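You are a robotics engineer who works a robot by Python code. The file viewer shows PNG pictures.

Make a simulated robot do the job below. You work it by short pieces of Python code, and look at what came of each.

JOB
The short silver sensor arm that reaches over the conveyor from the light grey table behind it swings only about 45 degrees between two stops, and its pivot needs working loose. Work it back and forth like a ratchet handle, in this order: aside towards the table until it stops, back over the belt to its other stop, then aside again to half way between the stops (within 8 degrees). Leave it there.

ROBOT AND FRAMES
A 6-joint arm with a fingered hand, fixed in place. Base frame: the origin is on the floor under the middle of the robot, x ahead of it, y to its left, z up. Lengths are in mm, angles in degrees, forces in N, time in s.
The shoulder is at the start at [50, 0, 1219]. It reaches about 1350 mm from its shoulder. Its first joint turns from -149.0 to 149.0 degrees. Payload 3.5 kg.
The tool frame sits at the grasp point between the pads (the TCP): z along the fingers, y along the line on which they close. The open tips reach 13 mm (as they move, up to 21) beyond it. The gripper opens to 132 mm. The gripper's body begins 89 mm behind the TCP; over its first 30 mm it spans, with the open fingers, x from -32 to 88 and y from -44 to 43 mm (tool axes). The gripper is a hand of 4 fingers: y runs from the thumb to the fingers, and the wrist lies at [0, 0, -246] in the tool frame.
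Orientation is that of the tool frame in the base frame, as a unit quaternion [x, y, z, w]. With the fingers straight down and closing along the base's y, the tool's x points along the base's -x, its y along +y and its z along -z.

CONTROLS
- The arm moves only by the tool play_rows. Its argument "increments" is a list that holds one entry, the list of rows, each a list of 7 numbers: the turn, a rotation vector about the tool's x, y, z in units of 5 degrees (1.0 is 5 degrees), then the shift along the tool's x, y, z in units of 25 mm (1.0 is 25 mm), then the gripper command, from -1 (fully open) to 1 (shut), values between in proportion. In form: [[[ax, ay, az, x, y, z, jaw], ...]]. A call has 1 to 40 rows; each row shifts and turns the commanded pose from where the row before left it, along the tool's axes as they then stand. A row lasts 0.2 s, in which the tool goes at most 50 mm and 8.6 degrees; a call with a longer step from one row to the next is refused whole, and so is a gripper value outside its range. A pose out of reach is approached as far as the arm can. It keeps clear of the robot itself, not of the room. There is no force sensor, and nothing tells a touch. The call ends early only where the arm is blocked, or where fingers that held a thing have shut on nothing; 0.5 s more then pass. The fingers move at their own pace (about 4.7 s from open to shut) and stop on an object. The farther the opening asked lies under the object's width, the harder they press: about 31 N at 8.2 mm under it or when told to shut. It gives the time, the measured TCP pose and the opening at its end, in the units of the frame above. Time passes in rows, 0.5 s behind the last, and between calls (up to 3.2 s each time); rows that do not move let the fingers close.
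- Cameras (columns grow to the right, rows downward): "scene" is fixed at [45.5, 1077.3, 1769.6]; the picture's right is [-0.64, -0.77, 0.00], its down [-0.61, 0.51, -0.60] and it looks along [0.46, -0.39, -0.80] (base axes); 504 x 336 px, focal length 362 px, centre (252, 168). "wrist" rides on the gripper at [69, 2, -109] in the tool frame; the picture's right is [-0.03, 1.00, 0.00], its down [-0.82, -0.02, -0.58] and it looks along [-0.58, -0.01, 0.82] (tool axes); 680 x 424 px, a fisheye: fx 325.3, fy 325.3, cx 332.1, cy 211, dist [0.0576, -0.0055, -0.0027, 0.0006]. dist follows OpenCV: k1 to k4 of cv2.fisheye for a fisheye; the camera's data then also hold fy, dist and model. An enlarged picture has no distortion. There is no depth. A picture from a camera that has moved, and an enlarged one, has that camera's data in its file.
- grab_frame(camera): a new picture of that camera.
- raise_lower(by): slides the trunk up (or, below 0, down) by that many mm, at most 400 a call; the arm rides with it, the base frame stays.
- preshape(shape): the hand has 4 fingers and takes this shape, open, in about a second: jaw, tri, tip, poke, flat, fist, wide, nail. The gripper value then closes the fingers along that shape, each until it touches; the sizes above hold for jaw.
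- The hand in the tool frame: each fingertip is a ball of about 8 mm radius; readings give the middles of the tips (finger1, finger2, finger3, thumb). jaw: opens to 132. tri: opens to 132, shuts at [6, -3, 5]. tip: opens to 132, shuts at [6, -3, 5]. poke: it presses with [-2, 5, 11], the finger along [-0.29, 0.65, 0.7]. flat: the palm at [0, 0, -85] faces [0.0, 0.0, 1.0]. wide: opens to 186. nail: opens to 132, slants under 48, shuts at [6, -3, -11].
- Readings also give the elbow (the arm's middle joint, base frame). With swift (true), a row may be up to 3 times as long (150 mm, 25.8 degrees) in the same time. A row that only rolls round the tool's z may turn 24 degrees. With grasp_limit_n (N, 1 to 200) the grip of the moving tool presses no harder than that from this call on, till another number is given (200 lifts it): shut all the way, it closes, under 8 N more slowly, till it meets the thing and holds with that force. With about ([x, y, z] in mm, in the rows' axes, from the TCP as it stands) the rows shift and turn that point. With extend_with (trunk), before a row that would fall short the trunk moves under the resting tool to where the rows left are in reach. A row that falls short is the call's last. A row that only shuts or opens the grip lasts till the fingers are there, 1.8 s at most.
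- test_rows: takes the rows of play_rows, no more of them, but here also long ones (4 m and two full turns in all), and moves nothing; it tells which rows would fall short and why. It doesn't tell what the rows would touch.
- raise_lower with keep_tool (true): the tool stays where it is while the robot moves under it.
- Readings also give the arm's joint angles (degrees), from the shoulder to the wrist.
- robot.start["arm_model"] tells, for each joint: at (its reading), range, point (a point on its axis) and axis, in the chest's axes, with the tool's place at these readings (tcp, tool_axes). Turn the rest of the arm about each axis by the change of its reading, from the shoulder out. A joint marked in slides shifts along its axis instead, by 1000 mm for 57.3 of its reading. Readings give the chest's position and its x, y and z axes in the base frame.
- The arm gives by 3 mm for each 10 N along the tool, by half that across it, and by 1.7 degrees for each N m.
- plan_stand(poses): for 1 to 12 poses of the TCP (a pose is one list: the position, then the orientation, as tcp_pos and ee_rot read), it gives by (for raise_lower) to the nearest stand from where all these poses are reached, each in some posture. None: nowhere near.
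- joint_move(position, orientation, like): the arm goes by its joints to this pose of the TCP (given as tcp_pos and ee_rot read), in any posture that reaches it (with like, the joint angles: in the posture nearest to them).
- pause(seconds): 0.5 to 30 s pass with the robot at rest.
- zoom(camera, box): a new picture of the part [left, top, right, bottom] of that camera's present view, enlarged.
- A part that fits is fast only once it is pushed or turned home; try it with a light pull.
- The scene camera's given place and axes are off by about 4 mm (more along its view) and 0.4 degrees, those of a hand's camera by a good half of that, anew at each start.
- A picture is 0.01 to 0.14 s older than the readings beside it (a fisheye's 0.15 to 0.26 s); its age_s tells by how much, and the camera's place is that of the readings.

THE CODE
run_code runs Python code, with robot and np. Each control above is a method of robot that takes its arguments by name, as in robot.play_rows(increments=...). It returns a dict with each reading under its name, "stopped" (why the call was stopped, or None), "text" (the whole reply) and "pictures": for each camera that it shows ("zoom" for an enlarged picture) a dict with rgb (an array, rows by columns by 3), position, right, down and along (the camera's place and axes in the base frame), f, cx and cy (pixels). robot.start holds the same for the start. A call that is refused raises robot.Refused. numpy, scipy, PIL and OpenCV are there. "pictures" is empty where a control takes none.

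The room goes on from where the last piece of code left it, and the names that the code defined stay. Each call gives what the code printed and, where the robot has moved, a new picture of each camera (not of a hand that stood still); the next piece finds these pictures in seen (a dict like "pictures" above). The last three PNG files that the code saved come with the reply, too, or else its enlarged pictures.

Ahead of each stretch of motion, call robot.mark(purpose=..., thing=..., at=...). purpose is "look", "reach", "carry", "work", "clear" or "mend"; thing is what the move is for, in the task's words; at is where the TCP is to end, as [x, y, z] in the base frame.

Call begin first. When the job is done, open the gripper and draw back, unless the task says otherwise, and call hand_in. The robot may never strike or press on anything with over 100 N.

Request:
begin()

```text
The code runs in /workdir/runs/start0.
t: 0.0
tcp_pos: [938.7, 218.6, 972.2]
ee_rot: [0.0, 1.0, 0.0, 0.0]
grip_width: 131.8
shape: jaw
fingertips: [[17.9, 73.7, 5.5], [-17.7, 73.9, 4.9], [-17.4, -74.1, 5.3], [18.2, -74.4, 5.5]]
joint angles: [-13.8, 0.0, 10.4, 14.6, 0.0, -90.0, -76.2]
elbow: [844.0, 195.3, 1217.8]
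trunk travel left (down, up): [-884.0, 86.0]
chest position: [-0.8, 0.1, 1218.9]
chest axes: [[1.0, 0.0, 0.0], [0.0, 1.0, 0.0], [0.0, 0.0, 1.0]]
at 0 s; pictures: scene, wrist
```

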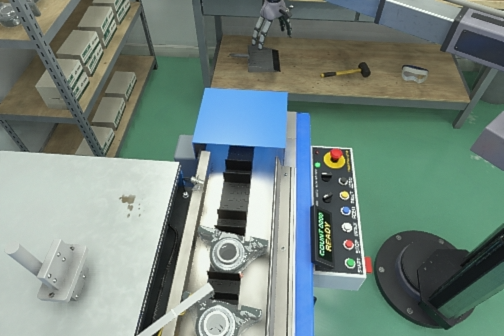

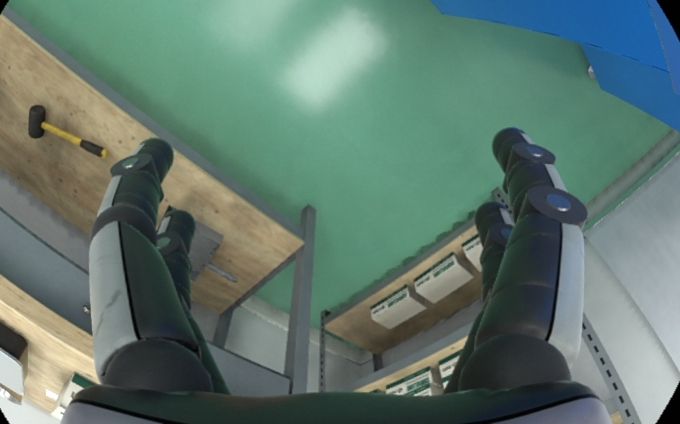

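```python
print(robot.start['text'])
for k,v in robot.start.items():
    if k not in('pictures','text'): print(k,v)
for c,p in robot.start['pictures'].items():
    print(c,{k:v for k,v in p.items() if k!='rgb'})
from PIL import Image
z=robot.zoom(camera='scene',box=[0,168,252,336]); Image.fromarray(z['pictures']['zoom']['rgb']).save('a.png');print(z['pictures']['zoom']['rgb'].shape)
z=robot.zoom(camera='scene',box=[120,256,240,336]); Image.fromarray(z['pictures']['zoom']['rgb']).save('b.png')
z=robot.zoom(camera='scene',box=[0,0,504,336]); Image.fromarray(z['pictures']['zoom']['rgb']).save('c.png')
```

```text
t: 0.0
tcp_pos: [938.7, 218.6, 972.2]
ee_rot: [0.0, 1.0, 0.0, 0.0]
grip_width: 131.8
shape: jaw
fingertips: [[17.9, 73.7, 5.5], [-17.7, 73.9, 4.9], [-17.4, -74.1, 5.3], [18.2, -74.4, 5.5]]
joint angles: [-13.8, 0.0, 10.4, 14.6, 0.0, -90.0, -76.2]
elbow: [844.0, 195.3, 1217.8]
trunk travel left (down, up): [-884.0, 86.0]
chest position: [-0.8, 0.1, 1218.9]
chest axes: [[1.0, 0.0, 0.0], [0.0, 1.0, 0.0], [0.0, 0.0, 1.0]]
stopped None
t 0.0
tcp_pos [938.7, 218.6, 972.2]
ee_rot [0.0, 1.0, 0.0, 0.0]
grip_width 131.8
shape jaw
fingertips [[17.9, 73.7, 5.5], [-17.7, 73.9, 4.9], [-17.4, -74.1, 5.3], [18.2, -74.4, 5.5]]
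joint angles [-13.8, 0.0, 10.4, 14.6, 0.0, -90.0, -76.2]
elbow [844.0, 195.3, 1217.8]
trunk travel left (down, up) [-884.0, 86.0]
chest position [-0.8, 0.1, 1218.9]
chest axes [[1.0, 0.0, 0.0], [0.0, 1.0, 0.0], [0.0, 0.0, 1.0]]
arm_model {'at': [-13.8, 0.0, 10.36, 14.58, -0.01, -90.0, -76.2], 'range': [[-147.0, 147.0], [0.0, 0.0], [0.0, 18.0], [0.0, 18.0], [-164.0, 164.0], [-115.0, 115.0], [-172.0, 172.0]], 'point': [[50.0, 0.0, -110.0], [50.0, 0.0, 0.0], [575.2, 129.0, 0.0], [841.8, 194.5, 0.0], [841.8, 194.5, 0.0], [938.9, 218.4, 0.0], [938.9, 218.4, -65.0]], 'axis': [[0.0, 0.0, -1.0], [0.0, 0.0, 0.0], [0.9711, 0.2386, 0.0], [0.9711, 0.2386, 0.0], [0.9711, 0.2386, 0.0], [0.2386, -0.9711, 0.0001], [0.0, -0.0001, -1.0]], 'slides': [False, False, True, True, False, False, False], 'tcp': [938.9, 218.3, -246.3], 'tool_axes': [[-1.0, 0.0, 0.0], [0.0, 1.0, -0.0001], [0.0, -0.0001, -1.0]]}
scene {'position': array([  45.5, 1077.3, 1769.6]), 'right': array([-0.6435, -0.7654,  0.    ]), 'down': array([-0.6096,  0.5126, -0.6047]), 'along': array([ 0.4628, -0.3891, -0.7965]), 'f': 361.6, 'cx': 252.0, 'cy': 168.0, 'age_s': 0.019}
wrist {'position': array([ 868.5,  220.6, 1080.8]), 'right': array([ 2.580e-02,  9.997e-01, -6.000e-04]), 'down': array([ 0.8159, -0.0207,  0.5779]), 'along': array([ 0.5777, -0.0154, -0.8161]), 'f': 325.3, 'cx': 332.1, 'cy': 211.0, 'fy': 325.3, 'dist': array([ 0.0576, -0.0055, -0.0027,  0.0006]), 'model': 'fisheye', 'age_s': 0.204}
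(336, 504, 3)
at 0 s; pictures: a.png, b.png, c.png
```

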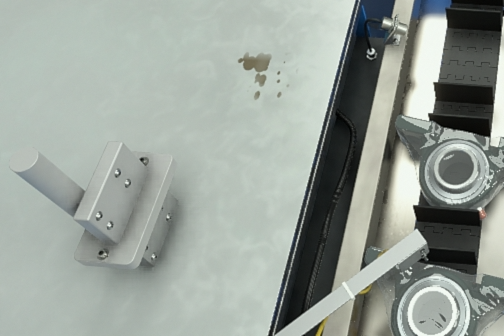

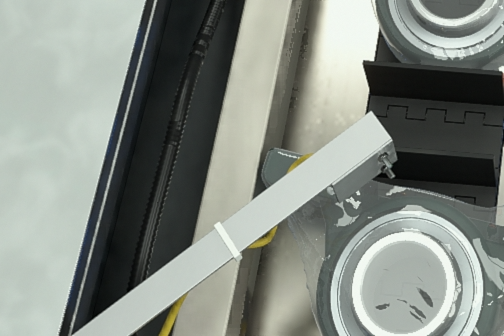

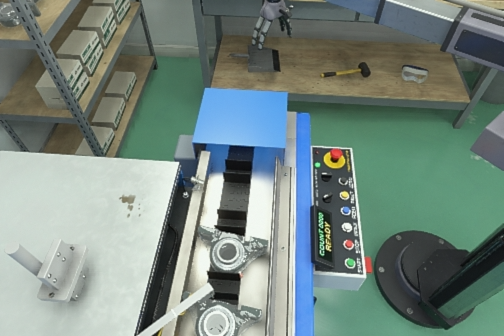

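```python
import cv2
from scipy.spatial.transform import Rotation as R
S=robot.start['pictures']['scene']
def ray(p,u,v):
    if p.get('model')=='fisheye':
        K=np.array([[p['f'],0,p['cx']],[0,p['fy'],p['cy']],[0,0,1.]])
        xd,yd=(u-p['cx'])/p['f'],(v-p['cy'])/p['fy']
        rd=np.hypot(xd,yd);th=rd;k=p['dist']
        for i in range(30): th=rd/(1+k[0]*th**2+k[1]*th**4+k[2]*th**6+k[3]*th**8)
        s=np.sin(th)/max(rd,1e-9)
        d=xd*s*np.array(p['right'])+yd*s*np.array(p['down'])+np.cos(th)*np.array(p['along'])
    else:
        d=(u-p['cx'])/p['f']*np.array(p['right'])+(v-p['cy'])/p['f']*np.array(p['down'])+np.array(p['along'])
    return np.array(p['position']),d/np.linalg.norm(d)
def atz(p,u,v,z):
    o,d=ray(p,u,v);return o+d*(z-o[2])/d[2]
def proj(p,X):
    X=np.array(X,float)-p['position']
    x,y,z=X@p['right'],X@p['down'],X@p['along']
    if p.get('model')=='fisheye':
        r=np.hypot(x,y);th=np.arctan2(r,z);k=p['dist']
        rd=th*(1+k[0]*th**2+k[1]*th**4+k[2]*th**6+k[3]*th**8)
        return np.array([p['cx']+p['f']*rd*x/r,p['cy']+p['fy']*rd*y/r])
    return np.array([p['cx']+p['f']*x/z,p['cy']+p['f']*y/z])
np.set_printoptions(precision=1,suppress=True)
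for n,(u,v) in dict(tip=(211,286),out=(141,335),tabcorner=(180,162),tabedge=(135,335),tabl=(0,151),post=(14,251),postbase=(60,280),blue1=(205,88),blue2=(288,92),blue3=(286,147),blue4=(193,143),rail=(304,114),rail2=(304,335),belt=(238,160),belt2=(224,290),estop=(335,155)).items():
    print(n,[atz(S,u,v,z) for z in (750,850,950,1050)])
print(proj(S,[0,0,0]))
def zoom(cam,box,name,scale=2):
    z=robot.zoom(camera=cam,box=box)['pictures']['zoom']
    im=Image.fromarray(z['rgb']);im.resize((im.width*scale,im.height*scale),Image.BICUBIC).save(name);return z
z1=zoom('scene',[150,276,240,336],'a.png')
z2=zoom('scene',[160,80,400,240],'b.png')
print({k:v for k,v in z1.items() if k!='rgb'})
```

```text
tip [array([391.1, 938.8, 750. ]), array([357.2, 952.3, 850. ]), array([323.3, 965.9, 950. ]), array([ 289.4,  979.5, 1050. ])]
out [array([ 404.5, 1155.6,  750. ]), array([ 369.3, 1147.9,  850. ]), array([ 334.1, 1140.2,  950. ]), array([ 298.9, 1132.5, 1050. ])]
tabcorner [array([824.7, 759.4, 750. ]), array([748.3, 790.6, 850. ]), array([671.9, 821.8, 950. ]), array([ 595.4,  852.9, 1050. ])]
tabedge [array([ 414.6, 1167.6,  750. ]), array([ 378.4, 1158.8,  850. ]), array([ 342.2, 1149.9,  950. ]), array([ 306., 1141., 1050.])]
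tabl [array([1293.2, 1236.9,  750. ]), array([1170.8, 1221.2,  850. ]), array([1048.5, 1205.6,  950. ]), array([ 926.1, 1189.9, 1050. ])]
post [array([ 859.2, 1330.6,  750. ]), array([ 779.4, 1305.7,  850. ]), array([ 699.6, 1280.9,  950. ]), array([ 619.8, 1256.1, 1050. ])]
postbase [array([ 683.6, 1259.8,  750. ]), array([ 621. , 1241.9,  850. ]), array([ 558.4, 1224. ,  950. ]), array([ 495.8, 1206.1, 1050. ])]
blue1 [array([1093.7,  457.2,  750. ]), array([990.9, 518.1, 850. ]), array([888.1, 578.9, 950. ]), array([ 785.3,  639.7, 1050. ])]
blue2 [array([848. , 204.5, 750. ]), array([769.3, 290.1, 850. ]), array([690.6, 375.7, 950. ]), array([ 611.9,  461.3, 1050. ])]
blue3 [array([631.6, 420. , 750. ]), array([574.2, 484.5, 850. ]), array([516.7, 548.9, 950. ]), array([ 459.2,  613.4, 1050. ])]
blue4 [array([869.5, 672.5, 750. ]), array([788.7, 712.2, 850. ]), array([707.9, 751.9, 950. ]), array([ 627.1,  791.6, 1050. ])]
rail [array([711.5, 246.1, 750. ]), array([646.2, 327.6, 850. ]), array([580.9, 409.1, 950. ]), array([ 515.6,  490.7, 1050. ])]
rail2 [array([129.6, 828.6, 750. ]), array([121.3, 853. , 850. ]), array([113.1, 877.4, 950. ]), array([ 104.9,  901.8, 1050. ])]
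belt [array([698. , 594.5, 750. ]), array([634. , 641.9, 850. ]), array([570. , 689.2, 950. ]), array([ 506. ,  736.6, 1050. ])]
belt2 [array([358.3, 917.4, 750. ]), array([327.6, 933.1, 850. ]), array([297. , 948.8, 950. ]), array([ 266.3,  964.5, 1050. ])]
estop [array([489. , 309.8, 750. ]), array([445.5, 385.1, 850. ]), array([402. , 460.3, 950. ]), array([ 358.5,  535.6, 1050. ])]
[422.8 277.1]
{'position': array([  45.5, 1077.3, 1769.6]), 'right': array([-0.6, -0.8,  0. ]), 'down': array([-0.6,  0.5, -0.6]), 'along': array([ 0.5, -0.4, -0.8]), 'f': 2024.7, 'cx': 571.2, 'cy': -604.8, 'age_s': 0.019}
at 0 s; pictures: a.png, b.png
```

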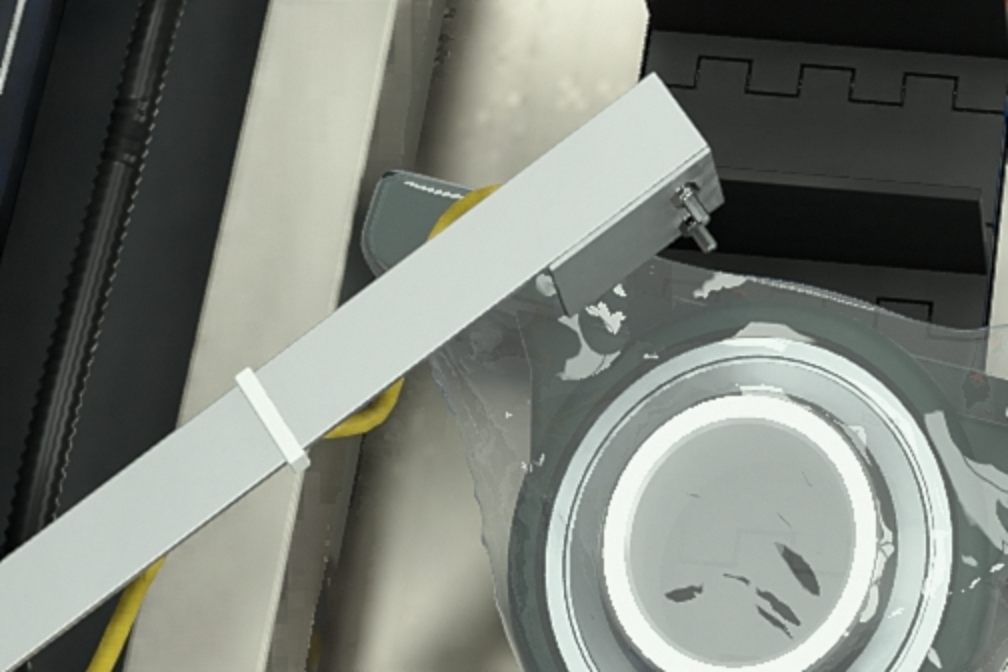

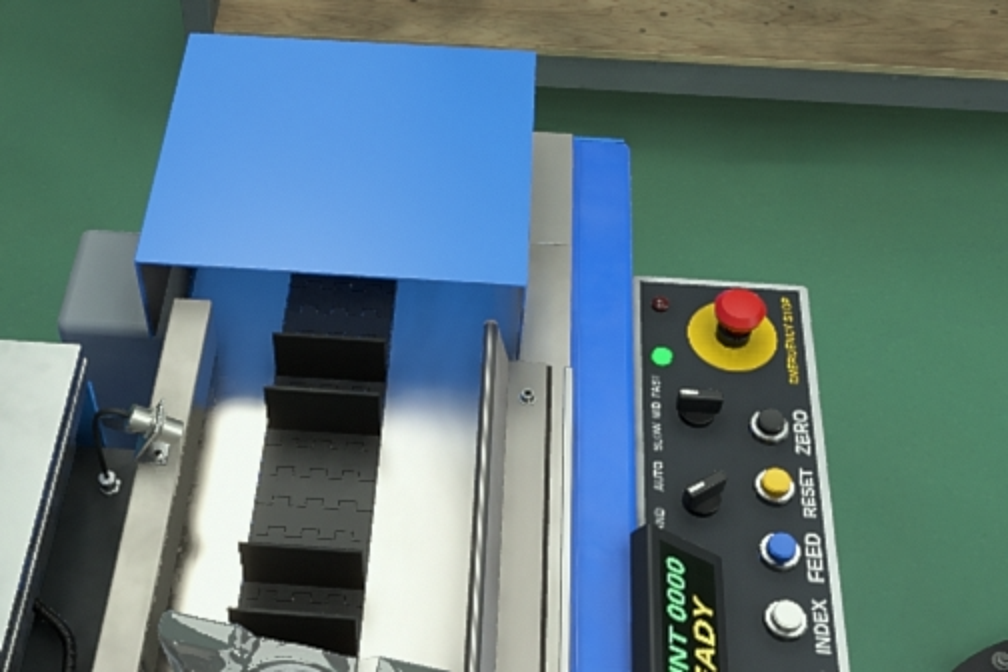

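```python
np.set_printoptions(precision=3,suppress=True)
W0=robot.start['pictures']['wrist']
Image.fromarray(W0['rgb']).resize((1360,848),Image.BICUBIC).save('a.png')
zw=zoom('wrist',[420,0,680,170],'b.png')
zs=zoom('scene',[300,0,504,136],'c.png')
for n,(u,v) in dict(blue1=(205,88),blue2=(288,92),blue3=(286,147),blue4=(193,143),rail=(310,114)).items():
    print(n,[proj(W0,atz(S,u,v,z)).round() for z in (650,750,850,950,1050)])
```

```text
blue1 [array([440., 220.]), array([514., 202.]), array([625., 172.]), array([768., 130.]), array([901.,  82.])]
blue2 [array([255.,  57.]), array([314., -15.]), array([ 439., -132.]), array([ 642., -250.]), array([ 831., -284.])]
blue3 [array([ 443., -128.]), array([ 531., -188.]), array([ 638., -241.]), array([ 748., -271.]), array([ 852., -279.])]
blue4 [array([596.,  89.]), array([672.,  61.]), array([758.,  30.]), array([843.,  -0.]), array([921., -25.])]
rail [array([265., -76.]), array([ 335., -166.]), array([ 457., -274.]), array([ 619., -349.]), array([ 782., -370.])]
at 0 s; pictures: a.png, b.png, c.png
```

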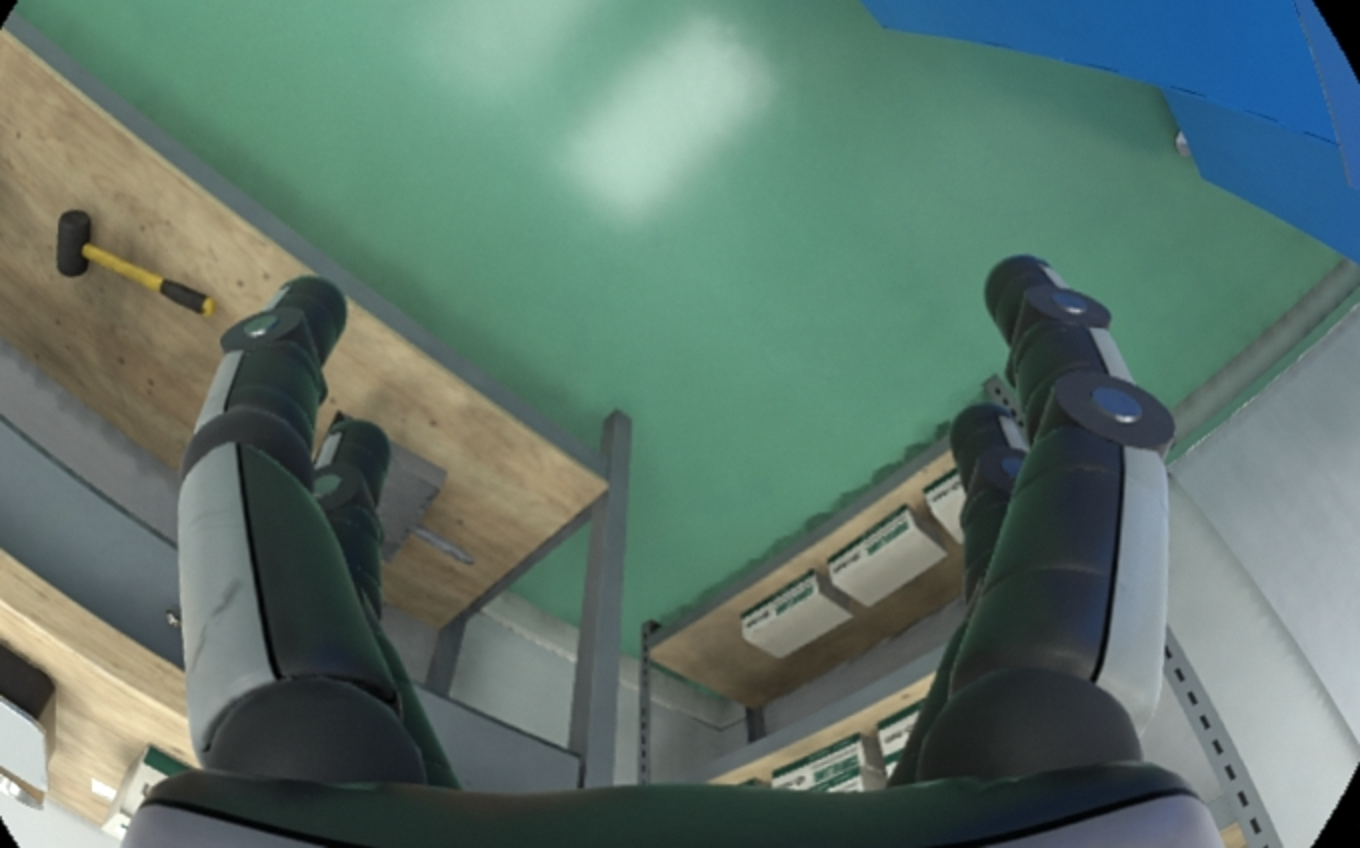

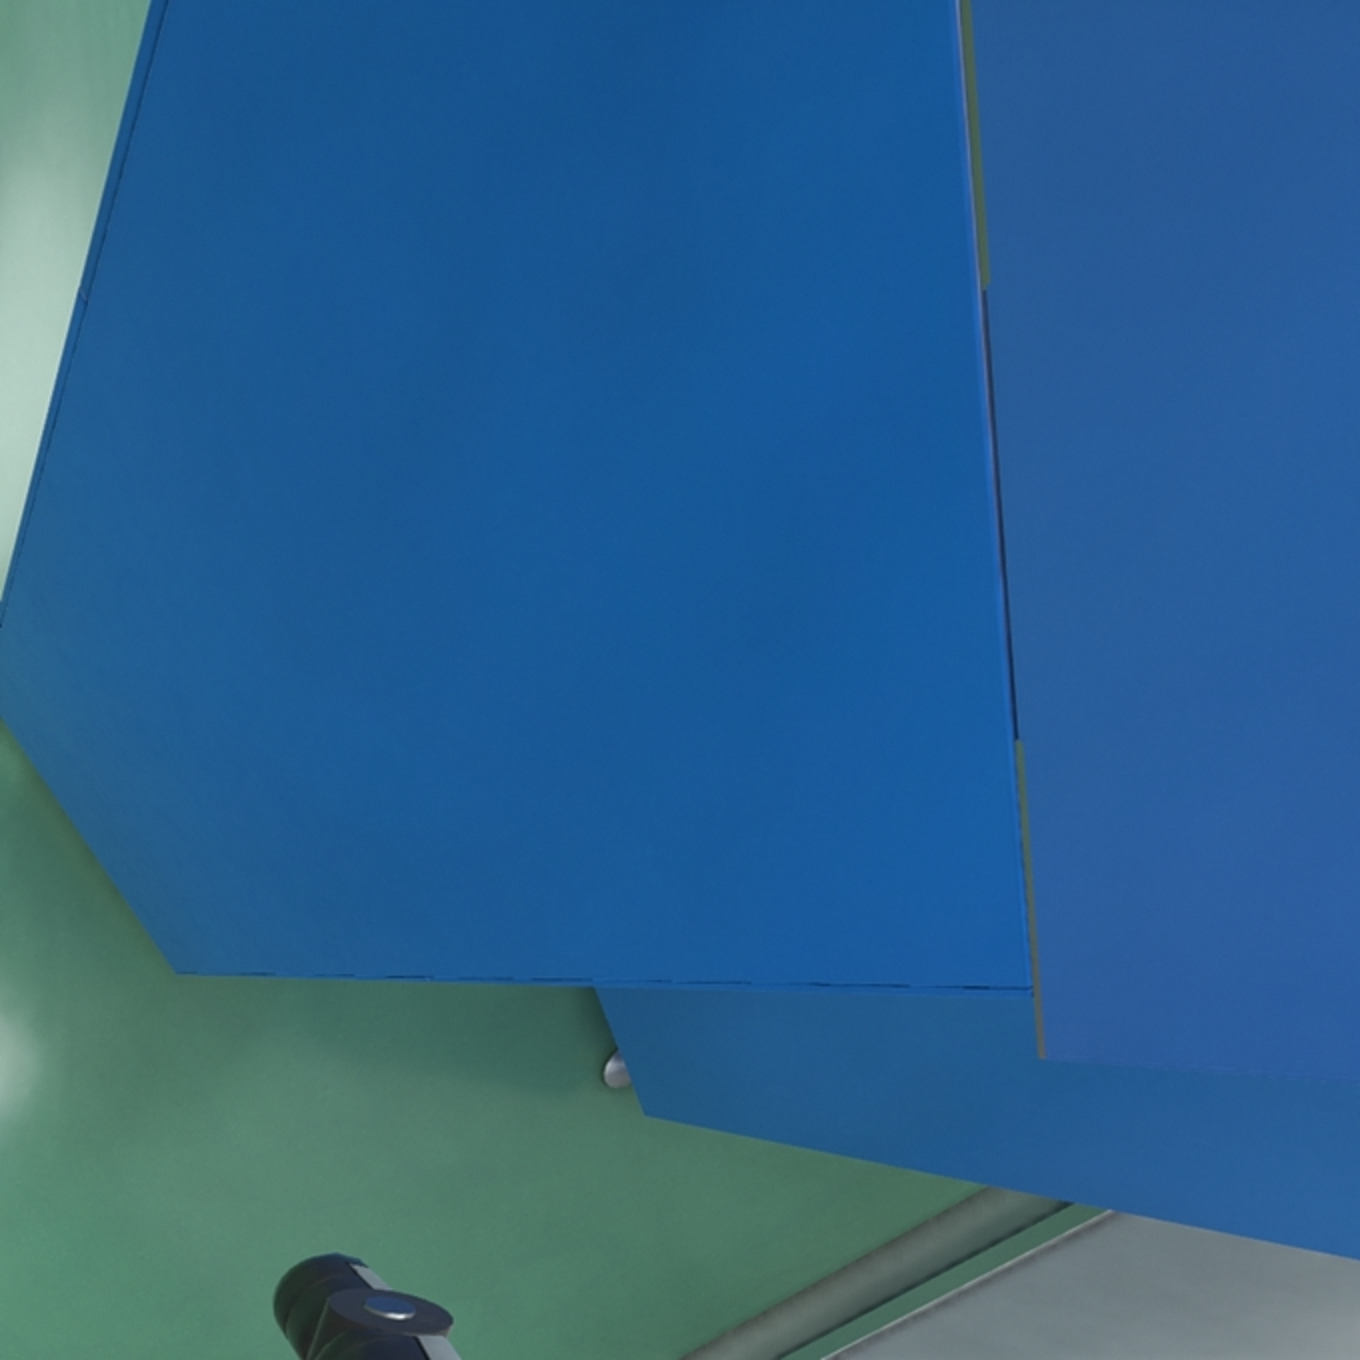

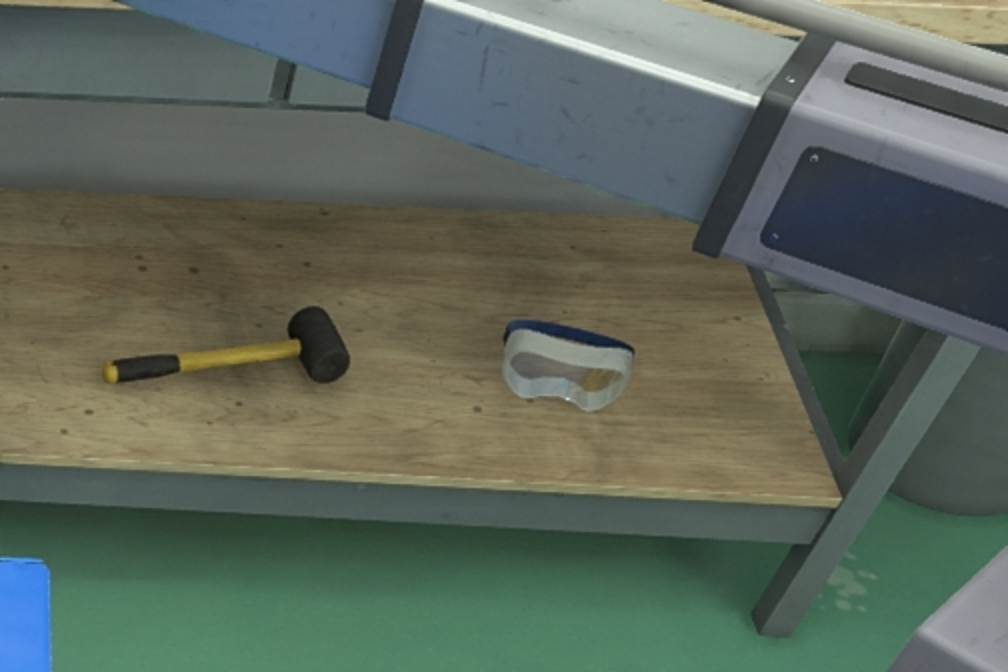

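```python
o,d=ray(zw,1043/2,1057/2);o2,d2=ray(z2,189/2,33/2)
t=np.linalg.solve(np.array([d[:2],-d2[:2]]).T,(o2-o)[:2]);print(o+d*t[0],o2+d2*t[1])
zh=(o2+d2*t[1])[2]
for uv in [(189,33),(537,52),(527,285),(136,262)]: print(atz(z2,uv[0]/2,uv[1]/2,zh))
for z in (900,950,1000,1050):
    a,b=atz(z1,653/2,73/2,z),atz(z1,709/2,147/2,z);c=atz(z1,0,563/2,z)
    print(z,a,b,np.linalg.norm(a-b),np.degrees(np.arctan2(*(c-a)[1::-1])))
```

```text
[899.94  571.799 838.937] [899.94  571.799 939.103]
[899.94  571.799 939.103]
[698.06  368.053 939.103]
[521.473 545.432 939.103]
[720.009 747.578 939.103]
900 [351.336 959.155 900.   ] [330.511 959.402 900.   ] 20.826230049567528 88.74799611599327
950 [333.751 965.948 950.   ] [314.124 966.181 950.   ] 19.628769720130524 88.74799611599326
1000 [ 316.166  972.741 1000.   ] [ 297.736  972.959 1000.   ] 18.43130939069352 88.74799611599325
1050 [ 298.581  979.534 1050.   ] [ 281.349  979.738 1050.   ] 17.233849061256635 88.74799611599326
at 0 s; pictures: none, as the robot has not moved
```

```python
cur=dict(p=np.array(robot.start['tcp_pos']),R=R.from_quat(robot.start['ee_rot']))
def ori(az,tilt=0):
    # az: azimuth in which the hand camera looks (-x tool); tilt: fingers lean that way
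    return R.from_euler('z',az,degrees=True)*R.from_euler('y',-tilt,degrees=True)*R.from_quat([0,1,0,0])
def mkrows(poses,start=None):
    p,Rr=(start or (cur['p'],cur['R']));rows=[]
    for (q,Q,j) in poses:
        rv=(Rr.inv()*Q).as_rotvec(degrees=True)/5
        sh=Rr.inv().apply(np.array(q)-p)/25
        rows.append([*map(float,rv),*map(float,sh),float(j)]);p,Rr=np.array(q),Q
    return rows
def jaw(w): return 1-2*w/132
def ease(n):
    s=np.linspace(0,1,n+1)[1:];return s*s*(3-2*s)
print(ori(88,15).as_matrix())
P0=cur['p'];P1=np.array([325,850,1040.])
poses=[]
for s in ease(32):
    p=P0+(P1-P0)*s; p[2]=P0[2]+(P1[2]-P0[2])*np.sin(min(1,s/0.2)*np.pi/2)
    poses.append((p,ori(88*s,15*s),jaw(132-52*s)))
rows=mkrows(poses)
print(robot.test_rows(increments=[rows])['text'])
print(robot.plan_stand(poses=[[*P1,*ori(88,15).as_quat()]])['text'])
```

```text
[[-0.034 -0.999  0.009]
 [-0.965  0.035  0.259]
 [-0.259  0.    -0.966]]
would fall short: row 2, 3, 4, 5, 6, 7, 8, 9, 13, 18 (row 2: the arm can't take that pose from this posture; short by 10.0 mm and 1.0 degrees; no clear posture reaches the last pose from here; with extend_with the robot looks for a place from which the rows are in reach)
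fingertips at the last pose, as now bent (base frame): [[251.0, 836.0, 1031.0], [252.0, 871.0, 1040.0], [400.0, 866.0, 1040.0], [399.0, 831.0, 1031.0]]
by: None
at 0 s; pictures: scene, wrist
```

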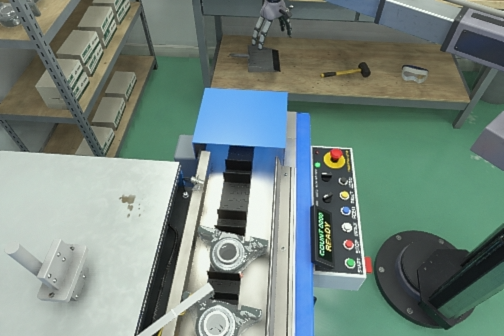

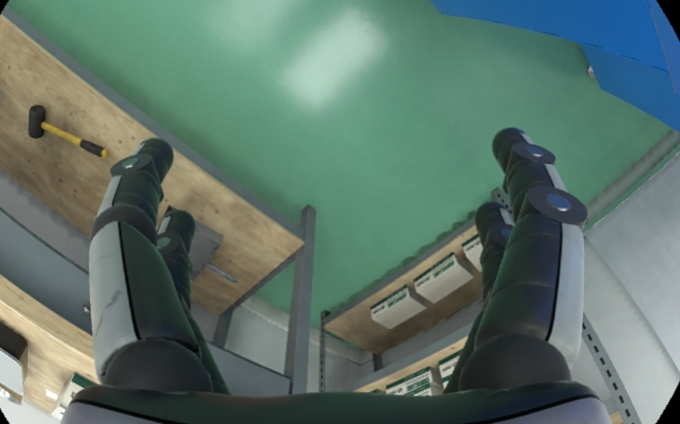

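```python
def T(poses,**k):
    try: print(robot.test_rows(increments=[mkrows(poses)],**k)['text'].split('\n')[0])
    except Exception as e: print('ERR',e)
for dz in (2,5,10):
    print(dz);T([(P0+[0,0,dz*i],ori(0),-1) for i in range(1,8)])
    T([(P0-[0,0,dz*i],ori(0),-1) for i in range(1,8)])
poses=[]
for s in ease(32):
    p=P0+(P1-P0)*s; p[2]=P0[2]+246.3*(1-np.cos(np.radians(15*s)))
    poses.append((p,ori(88*s,15*s),jaw(132-52*s)))
T(poses)
for z in (930,950,972,980,1000,1030,1050): print(z,robot.plan_stand(poses=[[325,850,z,*ori(88,15).as_quat()]])['text'],robot.plan_stand(poses=[[325,1000,z,*ori(88,0).as_quat()]])['text'])
```

```text
2
would fall short: row 2, 4, 6 (row 2: the arm can't take that pose from this posture; short by 4.0 mm and 0.0 degrees; no clear posture reaches the last pose from here; with extend_with the robot looks for a place from which the rows are in reach)
would fall short: row 2, 4, 6 (row 2: the arm can't take that pose from this posture; short by 4.0 mm and 0.0 degrees; no clear posture reaches the last pose from here; with extend_with the robot looks for a place from which the rows are in reach)
5
would fall short: row 1, 2, 3, 4, 5, 6, 7 (row 1: the arm can't take that pose from this posture; short by 5.0 mm and 0.0 degrees; no clear posture reaches the last pose from here; with extend_with the robot looks for a place from which the rows are in reach)
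would fall short: row 1, 2, 3, 4, 5, 6, 7 (row 1: the arm can't take that pose from this posture; short by 5.0 mm and 0.0 degrees; no clear posture reaches the last pose from here; with extend_with the robot looks for a place from which the rows are in reach)
10
would fall short: row 1, 2, 3, 4, 5, 6, 7 (row 1: the arm can't take that pose from this posture; short by 10.0 mm and 0.0 degrees; no clear posture reaches the last pose from here; with extend_with the robot looks for a place from which the rows are in reach)
would fall short: row 1, 2, 3, 4, 5, 6, 7 (row 1: the arm can't take that pose from this posture; short by 10.0 mm and 0.0 degrees; no clear posture reaches the last pose from here; with extend_with the robot looks for a place from which the rows are in reach)
would fall short: row 16 (row 16: the arm can't take that pose from this posture; short by 41.0 mm and 4.0 degrees; another posture of the arm reaches the last pose; with extend_with the robot looks for a place from which the rows are in reach)
930 by: None by: None
950 by: None by: None
972 by: None by: None
980 by: 0.0 by: None
1000 by: None by: None
1030 by: None by: None
1050 by: None by: None
at 0 s; pictures: scene, wrist
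```

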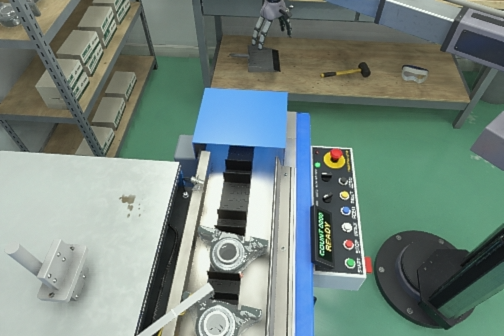

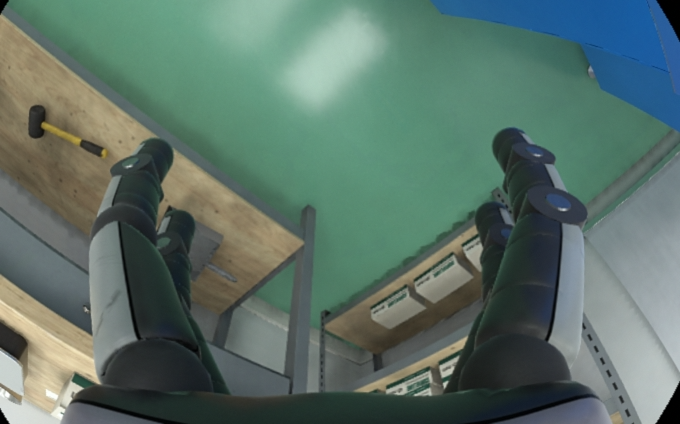

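```python
def show(r):
    print({k:r[k] for k in ('stopped','t','tcp_pos','ee_rot','grip_width','fingertips','joint angles','chest position') if k in r})
robot.mark(purpose='reach',thing='sensor arm',at=[325,860,1037])
r=robot.raise_lower(by=50);show(r)
cur['p']=np.array(r['tcp_pos']);cur['R']=R.from_quat(r['ee_rot'])
P0=cur['p'].copy();P1=np.array([325,860,0.])
for n in (26,28,30):
    poses=[]
    for s in ease(n):
        p=P0+(P1-P0)*s; p[2]=P0[2]+246.3*(1-np.cos(np.radians(20*s)))
        poses.append((p,ori(88*s,20*s),jaw(132-62*s)))
    T(poses)
```

```text
{'stopped': None, 't': 1.2, 'tcp_pos': [938.0, 218.4, 1022.3], 'ee_rot': [0.0, 1.0, 0.0, 0.0], 'grip_width': 131.8, 'fingertips': [[17.9, 73.7, 5.5], [-17.7, 73.9, 4.9], [-17.4, -74.1, 5.3], [18.2, -74.4, 5.5]], 'joint angles': [-13.8, 0.0, 10.4, 14.6, 0.0, -90.0, -76.2], 'chest position': [0.1, -0.1, 1267.9]}
would fall short: row 11, 12 (row 11: the arm can't take that pose from this posture; short by 37.0 mm and 4.0 degrees; another posture of the arm reaches the last pose; with extend_with the robot looks for a place from which the rows are in reach)
would fall short: row 12 (row 12: the arm can't take that pose from this posture; short by 23.0 mm and 2.0 degrees; another posture of the arm reaches the last pose; with extend_with the robot looks for a place from which the rows are in reach)
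every row is in reach
at 1 s; pictures: scene, wrist
```

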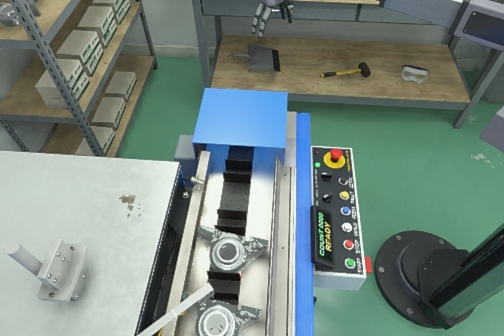

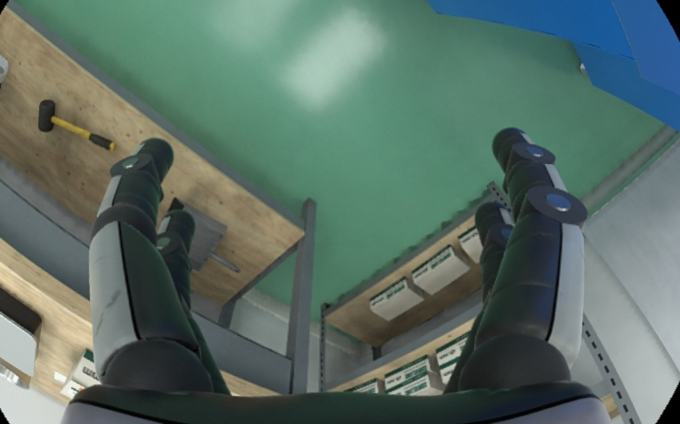

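```python
def play(poses,**k):
    r=robot.play_rows(increments=[mkrows(poses)],**k);show(r)
    if r['stopped'] is None: cur['p'],cur['R']=np.array(poses[-1][0]),poses[-1][1]
    else:
        print(r['text']);cur['p']=np.array(r['tcp_pos']);cur['R']=R.from_quat(r['ee_rot'])
    print('err',np.array(r['tcp_pos'])-poses[-1][0],(R.from_quat(r['ee_rot'])*poses[-1][1].inv()).as_rotvec(degrees=True))
    return r
poses=[]
for s in ease(30):
    p=P0+(P1-P0)*s; p[2]=P0[2]+246.3*(1-np.cos(np.radians(20*s)))
    poses.append((p,ori(88*s,20*s),jaw(132-42*s)))
r=play(poses)
```

```text
{'stopped': None, 't': 4.2, 'tcp_pos': [693.7, 476.1, 1025.1], 'ee_rot': [-0.299, 0.952, 0.02, 0.068], 'grip_width': 111.2, 'fingertips': [[17.8, 63.8, 6.0], [-18.2, 63.9, 6.8], [-18.1, -63.9, 5.8], [18.4, -64.4, 5.6]], 'joint angles': [-36.5, 0.0, 6.2, 10.1, -0.3, -81.9, -88.5], 'chest position': [-0.1, -0.1, 1267.9]}
err [ 368.7   -383.9    -12.054] [-10.885   5.753 -52.957]
at 4 s; pictures: scene, wrist
```

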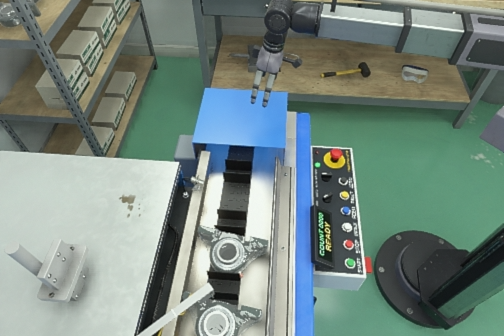

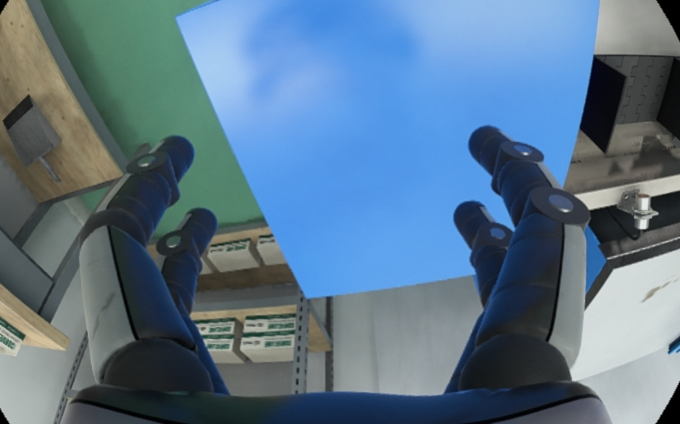

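```python
print(r['text']);print(r.keys())
for i,(p,Q,j) in enumerate(poses[10:16]): print(i+11,p,Q.as_quat())
```

```text
t: 4.2
tcp_pos: [693.7, 476.1, 1025.1]
ee_rot: [-0.299, 0.952, 0.02, 0.068]
grip_width: 111.2
shape: jaw
fingertips: [[17.8, 63.8, 6.0], [-18.2, 63.9, 6.8], [-18.1, -63.9, 5.8], [18.4, -64.4, 5.6]]
joint angles: [-36.5, 0.0, 6.2, 10.1, -0.3, -81.9, -88.5]
elbow: [583.0, 396.4, 1271.3]
out of reach, approached as far as the arm can: row 14 (row 14: the arm can't take that pose from this posture; short by 44.0 mm and 4.0 degrees)
joints allow a turn about the tool's z of: [260.0, -80.0]
trunk travel left (down, up): [-934.0, 36.0]
chest position: [-0.1, -0.1, 1267.9]
chest axes: [[1.0, -0.0001, 0.0001], [0.0001, 1.0, 0.0], [-0.0001, 0.0, 1.0]]
dict_keys(['stopped', 'text', 't', 'tcp_pos', 'ee_rot', 'grip_width', 'shape', 'fingertips', 'joint angles', 'elbow', 'out of reach, approached as far as the arm can', "joints allow a turn about the tool's z of", 'trunk travel left (down, up)', 'chest position', 'chest axes', 'pictures'])
11 [ 751.194  413.922 1023.692] [-0.232  0.971  0.012  0.052]
12 [ 722.224  444.243 1024.157] [-0.267  0.962  0.016  0.059]
13 [ 692.437  475.42  1024.704] [-0.302  0.951  0.021  0.067]
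14 [ 662.105  507.168 1025.333] [-0.338  0.938  0.027  0.074]
15 [ 631.5    539.2   1026.042] [-0.373  0.924  0.033  0.081]
16 [ 600.895  571.232 1026.824] [-0.408  0.908  0.039  0.087]
at 4 s; pictures: none, as the robot has not moved
```

```python
def sync(r):
    cur['p']=np.array(r['tcp_pos']);cur['R']=R.from_quat(r['ee_rot']);cur['cz']=r['chest position'][2]
sync(r)
L=246.3
print('wrist',cur['p']-L*cur['R'].apply([0,0,1]))
from scipy.spatial.transform import Slerp
def path(P1,Q1,w0,w1,n,dz=0,ss=None):
    p0,Q0=cur['p'],cur['R'];sl=Slerp([0,1],R.concatenate([Q0,Q1]));out=[]
    for s in (ease(n) if ss is None else ss):
        Q=sl(min(s,1));p=p0+(np.array([P1[0],P1[1],0])-p0)*s
        p[2]=cur['cz']+dz+L*Q.apply([0,0,1])[2]
        out.append((p,Q,jaw(w0+(w1-w0)*s)))
    return out
for dz in (-2,-1.5,-1,-.5,0,.5,1,1.5,2,3):
    print(dz,end=' ');T(path(P1,ori(88,20),111,90,20,dz))
```

```text
wrist [ 664.778  456.719 1268.927]
-2 would fall short: row 9 (row 9: the arm can't take that pose from this posture; short by 39.0 mm and 4.0 degrees; no clear posture reaches the last pose from here; it does with the tool turned by [-22.0, -19.0, -7.0] degrees about the base axes; with extend_with the robot looks for a place from which the rows are in reach)
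-1.5 would fall short: row 7 (row 7: the arm can't take that pose from this posture; short by 12.0 mm and 1.0 degrees; no clear posture reaches the last pose from here; it does with the tool turned by [-22.0, -19.0, -7.0] degrees about the base axes; with extend_with the robot looks for a place from which the rows are in reach)
-1 would fall short: row 6 (row 6: the arm can't take that pose from this posture; short by 11.0 mm and 1.0 degrees; no clear posture reaches the last pose from here; it does with the tool turned by [-21.0, 21.0, 7.0] degrees about the base axes; with extend_with the robot looks for a place from which the rows are in reach)
-0.5 would fall short: row 5 (row 5: the arm can't take that pose from this posture; short by 10.0 mm and 1.0 degrees; no clear posture reaches the last pose from here; with extend_with the robot looks for a place from which the rows are in reach)
0 would fall short: row 4, 13 (row 4: the arm can't take that pose from this posture; short by 12.0 mm and 1.0 degrees; no clear posture reaches the last pose from here; with extend_with the robot looks for a place from which the rows are in reach)
0.5 would fall short: row 4 (row 4: the arm can't take that pose from this posture; short by 23.0 mm and 2.0 degrees; no clear posture reaches the last pose from here; with extend_with the robot looks for a place from which the rows are in reach)
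1 would fall short: row 3, 9 (row 3: the arm can't take that pose from this posture; short by 9.0 mm and 1.0 degrees; no clear posture reaches the last pose from here; with extend_with the robot looks for a place from which the rows are in reach)
1.5 would fall short: row 2, 6 (row 2: the arm can't take that pose from this posture; short by 11.0 mm and 1.0 degrees; no clear posture reaches the last pose from here; with extend_with the robot looks for a place from which the rows are in reach)
2 would fall short: row 2, 6 (row 2: the arm can't take that pose from this posture; short by 12.0 mm and 1.0 degrees; no clear posture reaches the last pose from here; with extend_with the robot looks for a place from which the rows are in reach)
3 would fall short: row 1, 5 (row 1: the arm can't take that pose from this posture; short by 4.0 mm and 0.0 degrees; no clear posture reaches the last pose from here; it does with the tool turned by [0.0, -14.0, -5.0] degrees about the base axes; with extend_with the robot looks for a place from which the rows are in reach)
at 4 s; pictures: scene, wrist
```

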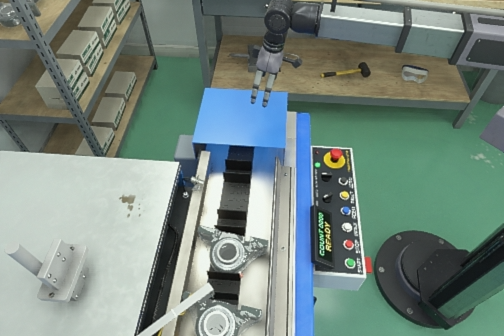

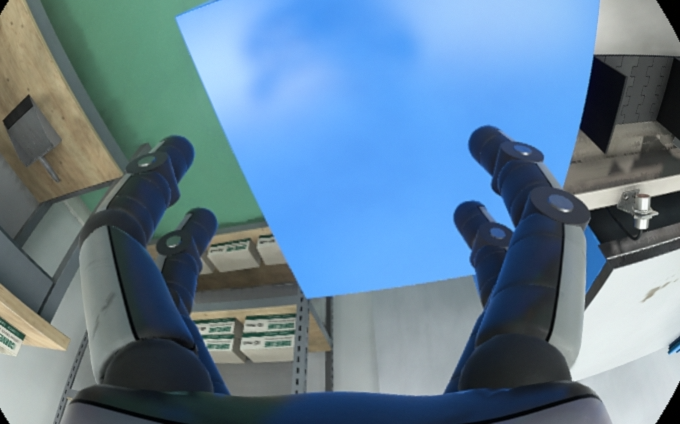

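```python
def tips(row):
    t=robot.test_rows(increments=[[row]])
    k=[k for k in t if k.startswith('fingertips at')][0]
    return np.array(t[k],float)
def cmdpose(r):
    A=[];C=[]
    for i in range(3):
        a=[0.]*7;a[3+i]=158.;b=[0.]*7;b[3+i]=-158.
        p,m=tips(a).mean(0),tips(b).mean(0);A.append((p-m)/7900);C.append((p+m)/2)
    M=np.array(A).T;Q=R.from_matrix(M)
    c=np.mean(C,0)-Q.apply(np.mean(r['fingertips'],0))
    return c,Q,M
c,Q,M=cmdpose(r);print(c,Q.as_quat(),M,(Q*cur['R'].inv()).as_rotvec(degrees=True),c-L*Q.apply([0,0,1]))
cur['p'],cur['R']=c,Q
for dz in (-3,-2,-1,0,1,2,3,4):
    print(dz,end=' ');T(path(P1,ori(88,20),111,90,20,dz))
```

```text
Traceback (most recent call last):
  File "code11", line 13, in <module>
    c,Q,M=cmdpose(r);print(c,Q.as_quat(),M,(Q*cur['R'].inv()).as_rotvec(degrees=True),c-L*Q.apply([0,0,1]))
          ~~~~~~~^^^
  File "code11", line 9, in cmdpose
    p,m=tips(a).mean(0),tips(b).mean(0);A.append((p-m)/7900);C.append((p+m)/2)
        ~~~~^^^
  File "code11", line 2, in tips
    t=robot.test_rows(increments=[[row]])
Refused: 158.0 is not a number from -60 to 60
at 4 s; pictures: none, as the robot has not moved
```

```python
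def tips(row):
    t=robot.test_rows(increments=[[[x/3 for x in row]]*3])
    k=[k for k in t if k.startswith('fingertips at')][0]
    return np.array(t[k],float)
c,Q,M=cmdpose(r);print(c,Q.as_quat(),M,(Q*cur['R'].inv()).as_rotvec(degrees=True),c-L*Q.apply([0,0,1]))
cur['p'],cur['R']=c,Q
for dz in (-3,-2,-1,0,1,2,3,4):
    print(dz,end=' ');T(path(P1,ori(88,20),111,90,20,dz))
```

```text
[ 692.917  474.667 1028.322] [-0.302  0.951  0.021  0.066] [[-0.809 -0.577  0.113]
 [-0.571  0.817  0.08 ]
 [-0.138 -0.    -0.99 ]] [0.019 0.217 0.364] [ 665.042  455.027 1272.25 ]
-3 would fall short: row 1, 5 (row 1: the arm can't take that pose from this posture; short by 7.0 mm and 0.0 degrees; no clear posture reaches the last pose from here; with extend_with the robot looks for a place from which the rows are in reach)
-2 would fall short: row 1, 5 (row 1: the arm can't take that pose from this posture; short by 6.0 mm and 0.0 degrees; no clear posture reaches the last pose from here; with extend_with the robot looks for a place from which the rows are in reach)
-1 would fall short: row 1, 5 (row 1: the arm can't take that pose from this posture; short by 5.0 mm and 0.0 degrees; no clear posture reaches the last pose from here; with extend_with the robot looks for a place from which the rows are in reach)
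0 would fall short: row 1, 5 (row 1: the arm can't take that pose from this posture; short by 4.0 mm and 0.0 degrees; another posture of the arm reaches the last pose; with extend_with the robot looks for a place from which the rows are in reach)
1 every row is in reach
2 would fall short: row 8 (row 8: the arm can't take that pose from this posture; short by 38.0 mm and 4.0 degrees; another posture of the arm reaches the last pose; with extend_with the robot looks for a place from which the rows are in reach)
3 would fall short: row 5 (row 5: the arm can't take that pose from this posture; short by 10.0 mm and 1.0 degrees; no clear posture reaches the last pose from here; it does with the tool turned by [-22.0, -19.0, -7.0] degrees about the base axes; with extend_with the robot looks for a place from which the rows are in reach)
4 would fall short: row 3 (row 3: the arm can't take that pose from this posture; short by 9.0 mm and 1.0 degrees; no clear posture reaches the last pose from here; with extend_with the robot looks for a place from which the rows are in reach)
at 4 s; pictures: scene, wrist
```

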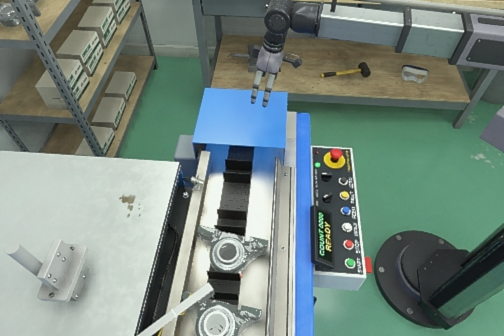

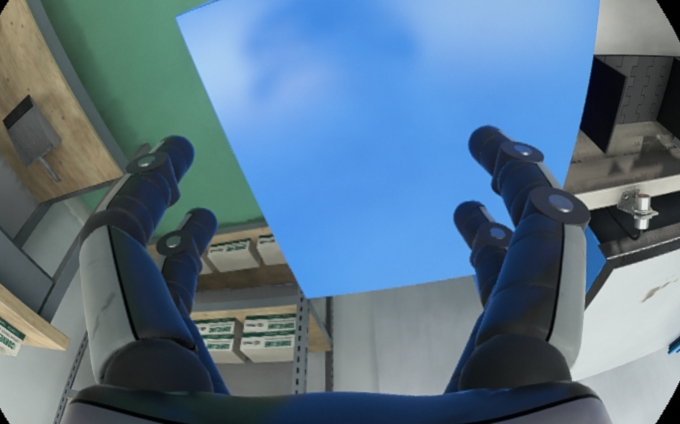

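```python
def endof(poses,r):
    t=robot.test_rows(increments=[mkrows(poses)])
    k=[k for k in t if k.startswith('fingertips at')][0]
    return np.mean(t[k],0)-poses[-1][1].apply(np.mean(r['fingertips'],0))-poses[-1][0],t['text'].split('\n')[0][:60]
ps=path(P1,ori(88,20),111,90,20,1)
for n in (1,4,8,12,16,20): print(n,endof(ps[:n],r))
print(endof(ps[-1:],r))
```

```text
1 (array([-0.043, -0.099, -0.033]), 'every row is in reach')
4 (array([ 0.036, -0.312, -0.271]), 'every row is in reach')
8 (array([-0.19 , -0.09 ,  0.246]), 'every row is in reach')
12 (array([-0.113, -0.423,  0.328]), 'every row is in reach')
16 (array([ 0.133, -0.37 ,  0.204]), 'every row is in reach')
20 (array([ 0.277, -0.086,  0.223]), 'every row is in reach')
(array([ 0.027, -0.086,  0.223]), "would fall short: row 1 (row 1: the arm can't take that pose")
at 4 s; pictures: scene, wrist
```

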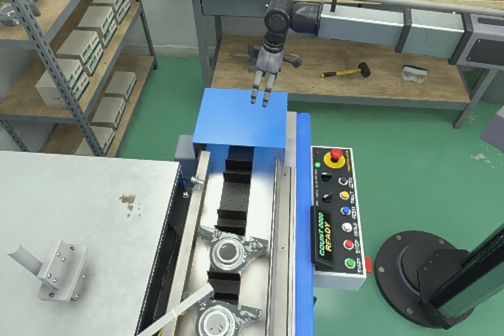

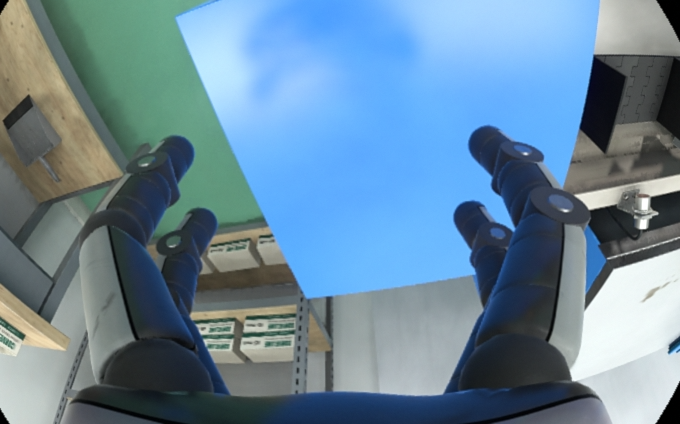

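```python
def Ts(poses):
    t=robot.test_rows(increments=[mkrows(poses)])['text'].split('\n')[0]
    if t.startswith('every'): return 'ok'
    import re
    return t.split('(')[0][18:]+str(re.findall(r'short by ([\d.]+) mm and ([\d.]+)',t))
for dz in (-5,-4,-3,-2,-1,0,1,2,3,4):
    print(dz,'| still',Ts([(c+[0,0,dz],Q,0) for i in range(12)]),'| 3mm',Ts([(c+[-2*i,2*i,dz],Q,0) for i in range(1,13)]),'| 28mm',Ts([(c+[-20*i,20*i,dz],Q,0) for i in range(1,13)]))
```

```text
-5 | still row 1 [('4.0', '0.0')] | 3mm row 1 [('4.0', '0.0')] | 28mm row 1 [('10.0', '0.0')]
-4 | still ok | 3mm row 1 [('3.0', '0.0')] | 28mm ok
-3 | still ok | 3mm ok | 28mm ok
-2 | still ok | 3mm ok | 28mm ok
-1 | still ok | 3mm row 12 [('4.0', '0.0')] | 28mm ok
0 | still ok | 3mm row 4 [('4.0', '0.0')] | 28mm row 8 [('18.0', '0.0')]
1 | still ok | 3mm row 2 [('4.0', '0.0')] | 28mm row 1 [('10.0', '0.0')]
2 | still row 1 [('3.0', '0.0')] | 3mm row 1 [('4.0', '0.0')] | 28mm row 1 [('10.0', '0.0')]
3 | still row 1 [('4.0', '0.0')] | 3mm row 1 [('5.0', '0.0')] | 28mm row 1 [('19.0', '0.0')]
4 | still row 1 [('5.0', '0.0')] | 3mm row 1 [('6.0', '0.0')] | 28mm row 1 [('20.0', '0.0')]
at 4 s; pictures: scene, wrist
```

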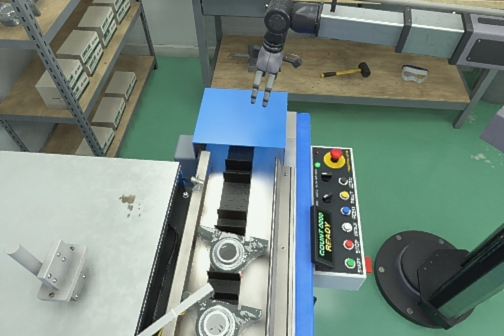

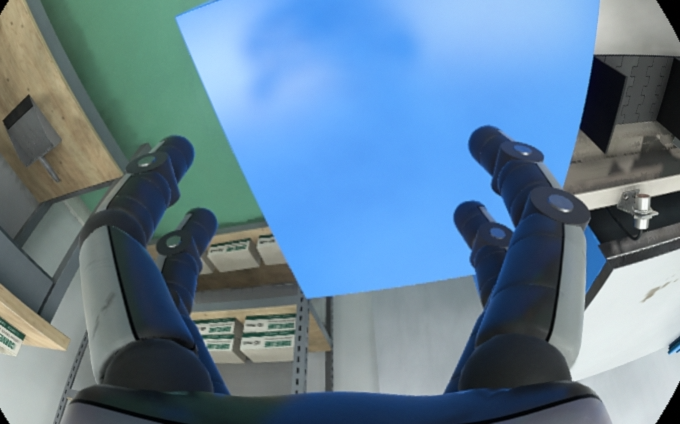

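```python
def path2(P1,Q1,w0,w1,n,dz0,dz1):
    ps=path(P1,Q1,w0,w1,n,0);ss=ease(n)
    return [(p+[0,0,dz0+(dz1-dz0)*s],Q_,j) for (p,Q_,j),s in zip(ps,ss)]
for dz0 in (0.7,1.2,1.7):
    print(dz0,[(dz1,Ts(path2(P1,ori(88,20),111,90,20,dz0,dz1))[:7]) for dz1 in (-7,-6,-5,-4,-3,-2,-1,0,1,2)])
```

```text
0.7 [(-7, 'row 12,'), (-6, 'row 13,'), (-5, 'row 15 '), (-4, 'row 18 '), (-3, 'row 20 '), (-2, 'ok'), (-1, 'ok'), (0, 'ok'), (1, 'ok'), (2, 'row 12 ')]
1.2 [(-7, 'row 12,'), (-6, 'row 13,'), (-5, 'row 15 '), (-4, 'row 18 '), (-3, 'row 20 '), (-2, 'ok'), (-1, 'ok'), (0, 'ok'), (1, 'ok'), (2, 'row 10 ')]
1.7 [(-7, 'row 13,'), (-6, 'row 14,'), (-5, 'row 16 '), (-4, 'row 17 '), (-3, 'ok'), (-2, 'ok'), (-1, 'ok'), (0, 'ok'), (1, 'ok'), (2, 'row 9 [')]
at 4 s; pictures: scene, wrist
```

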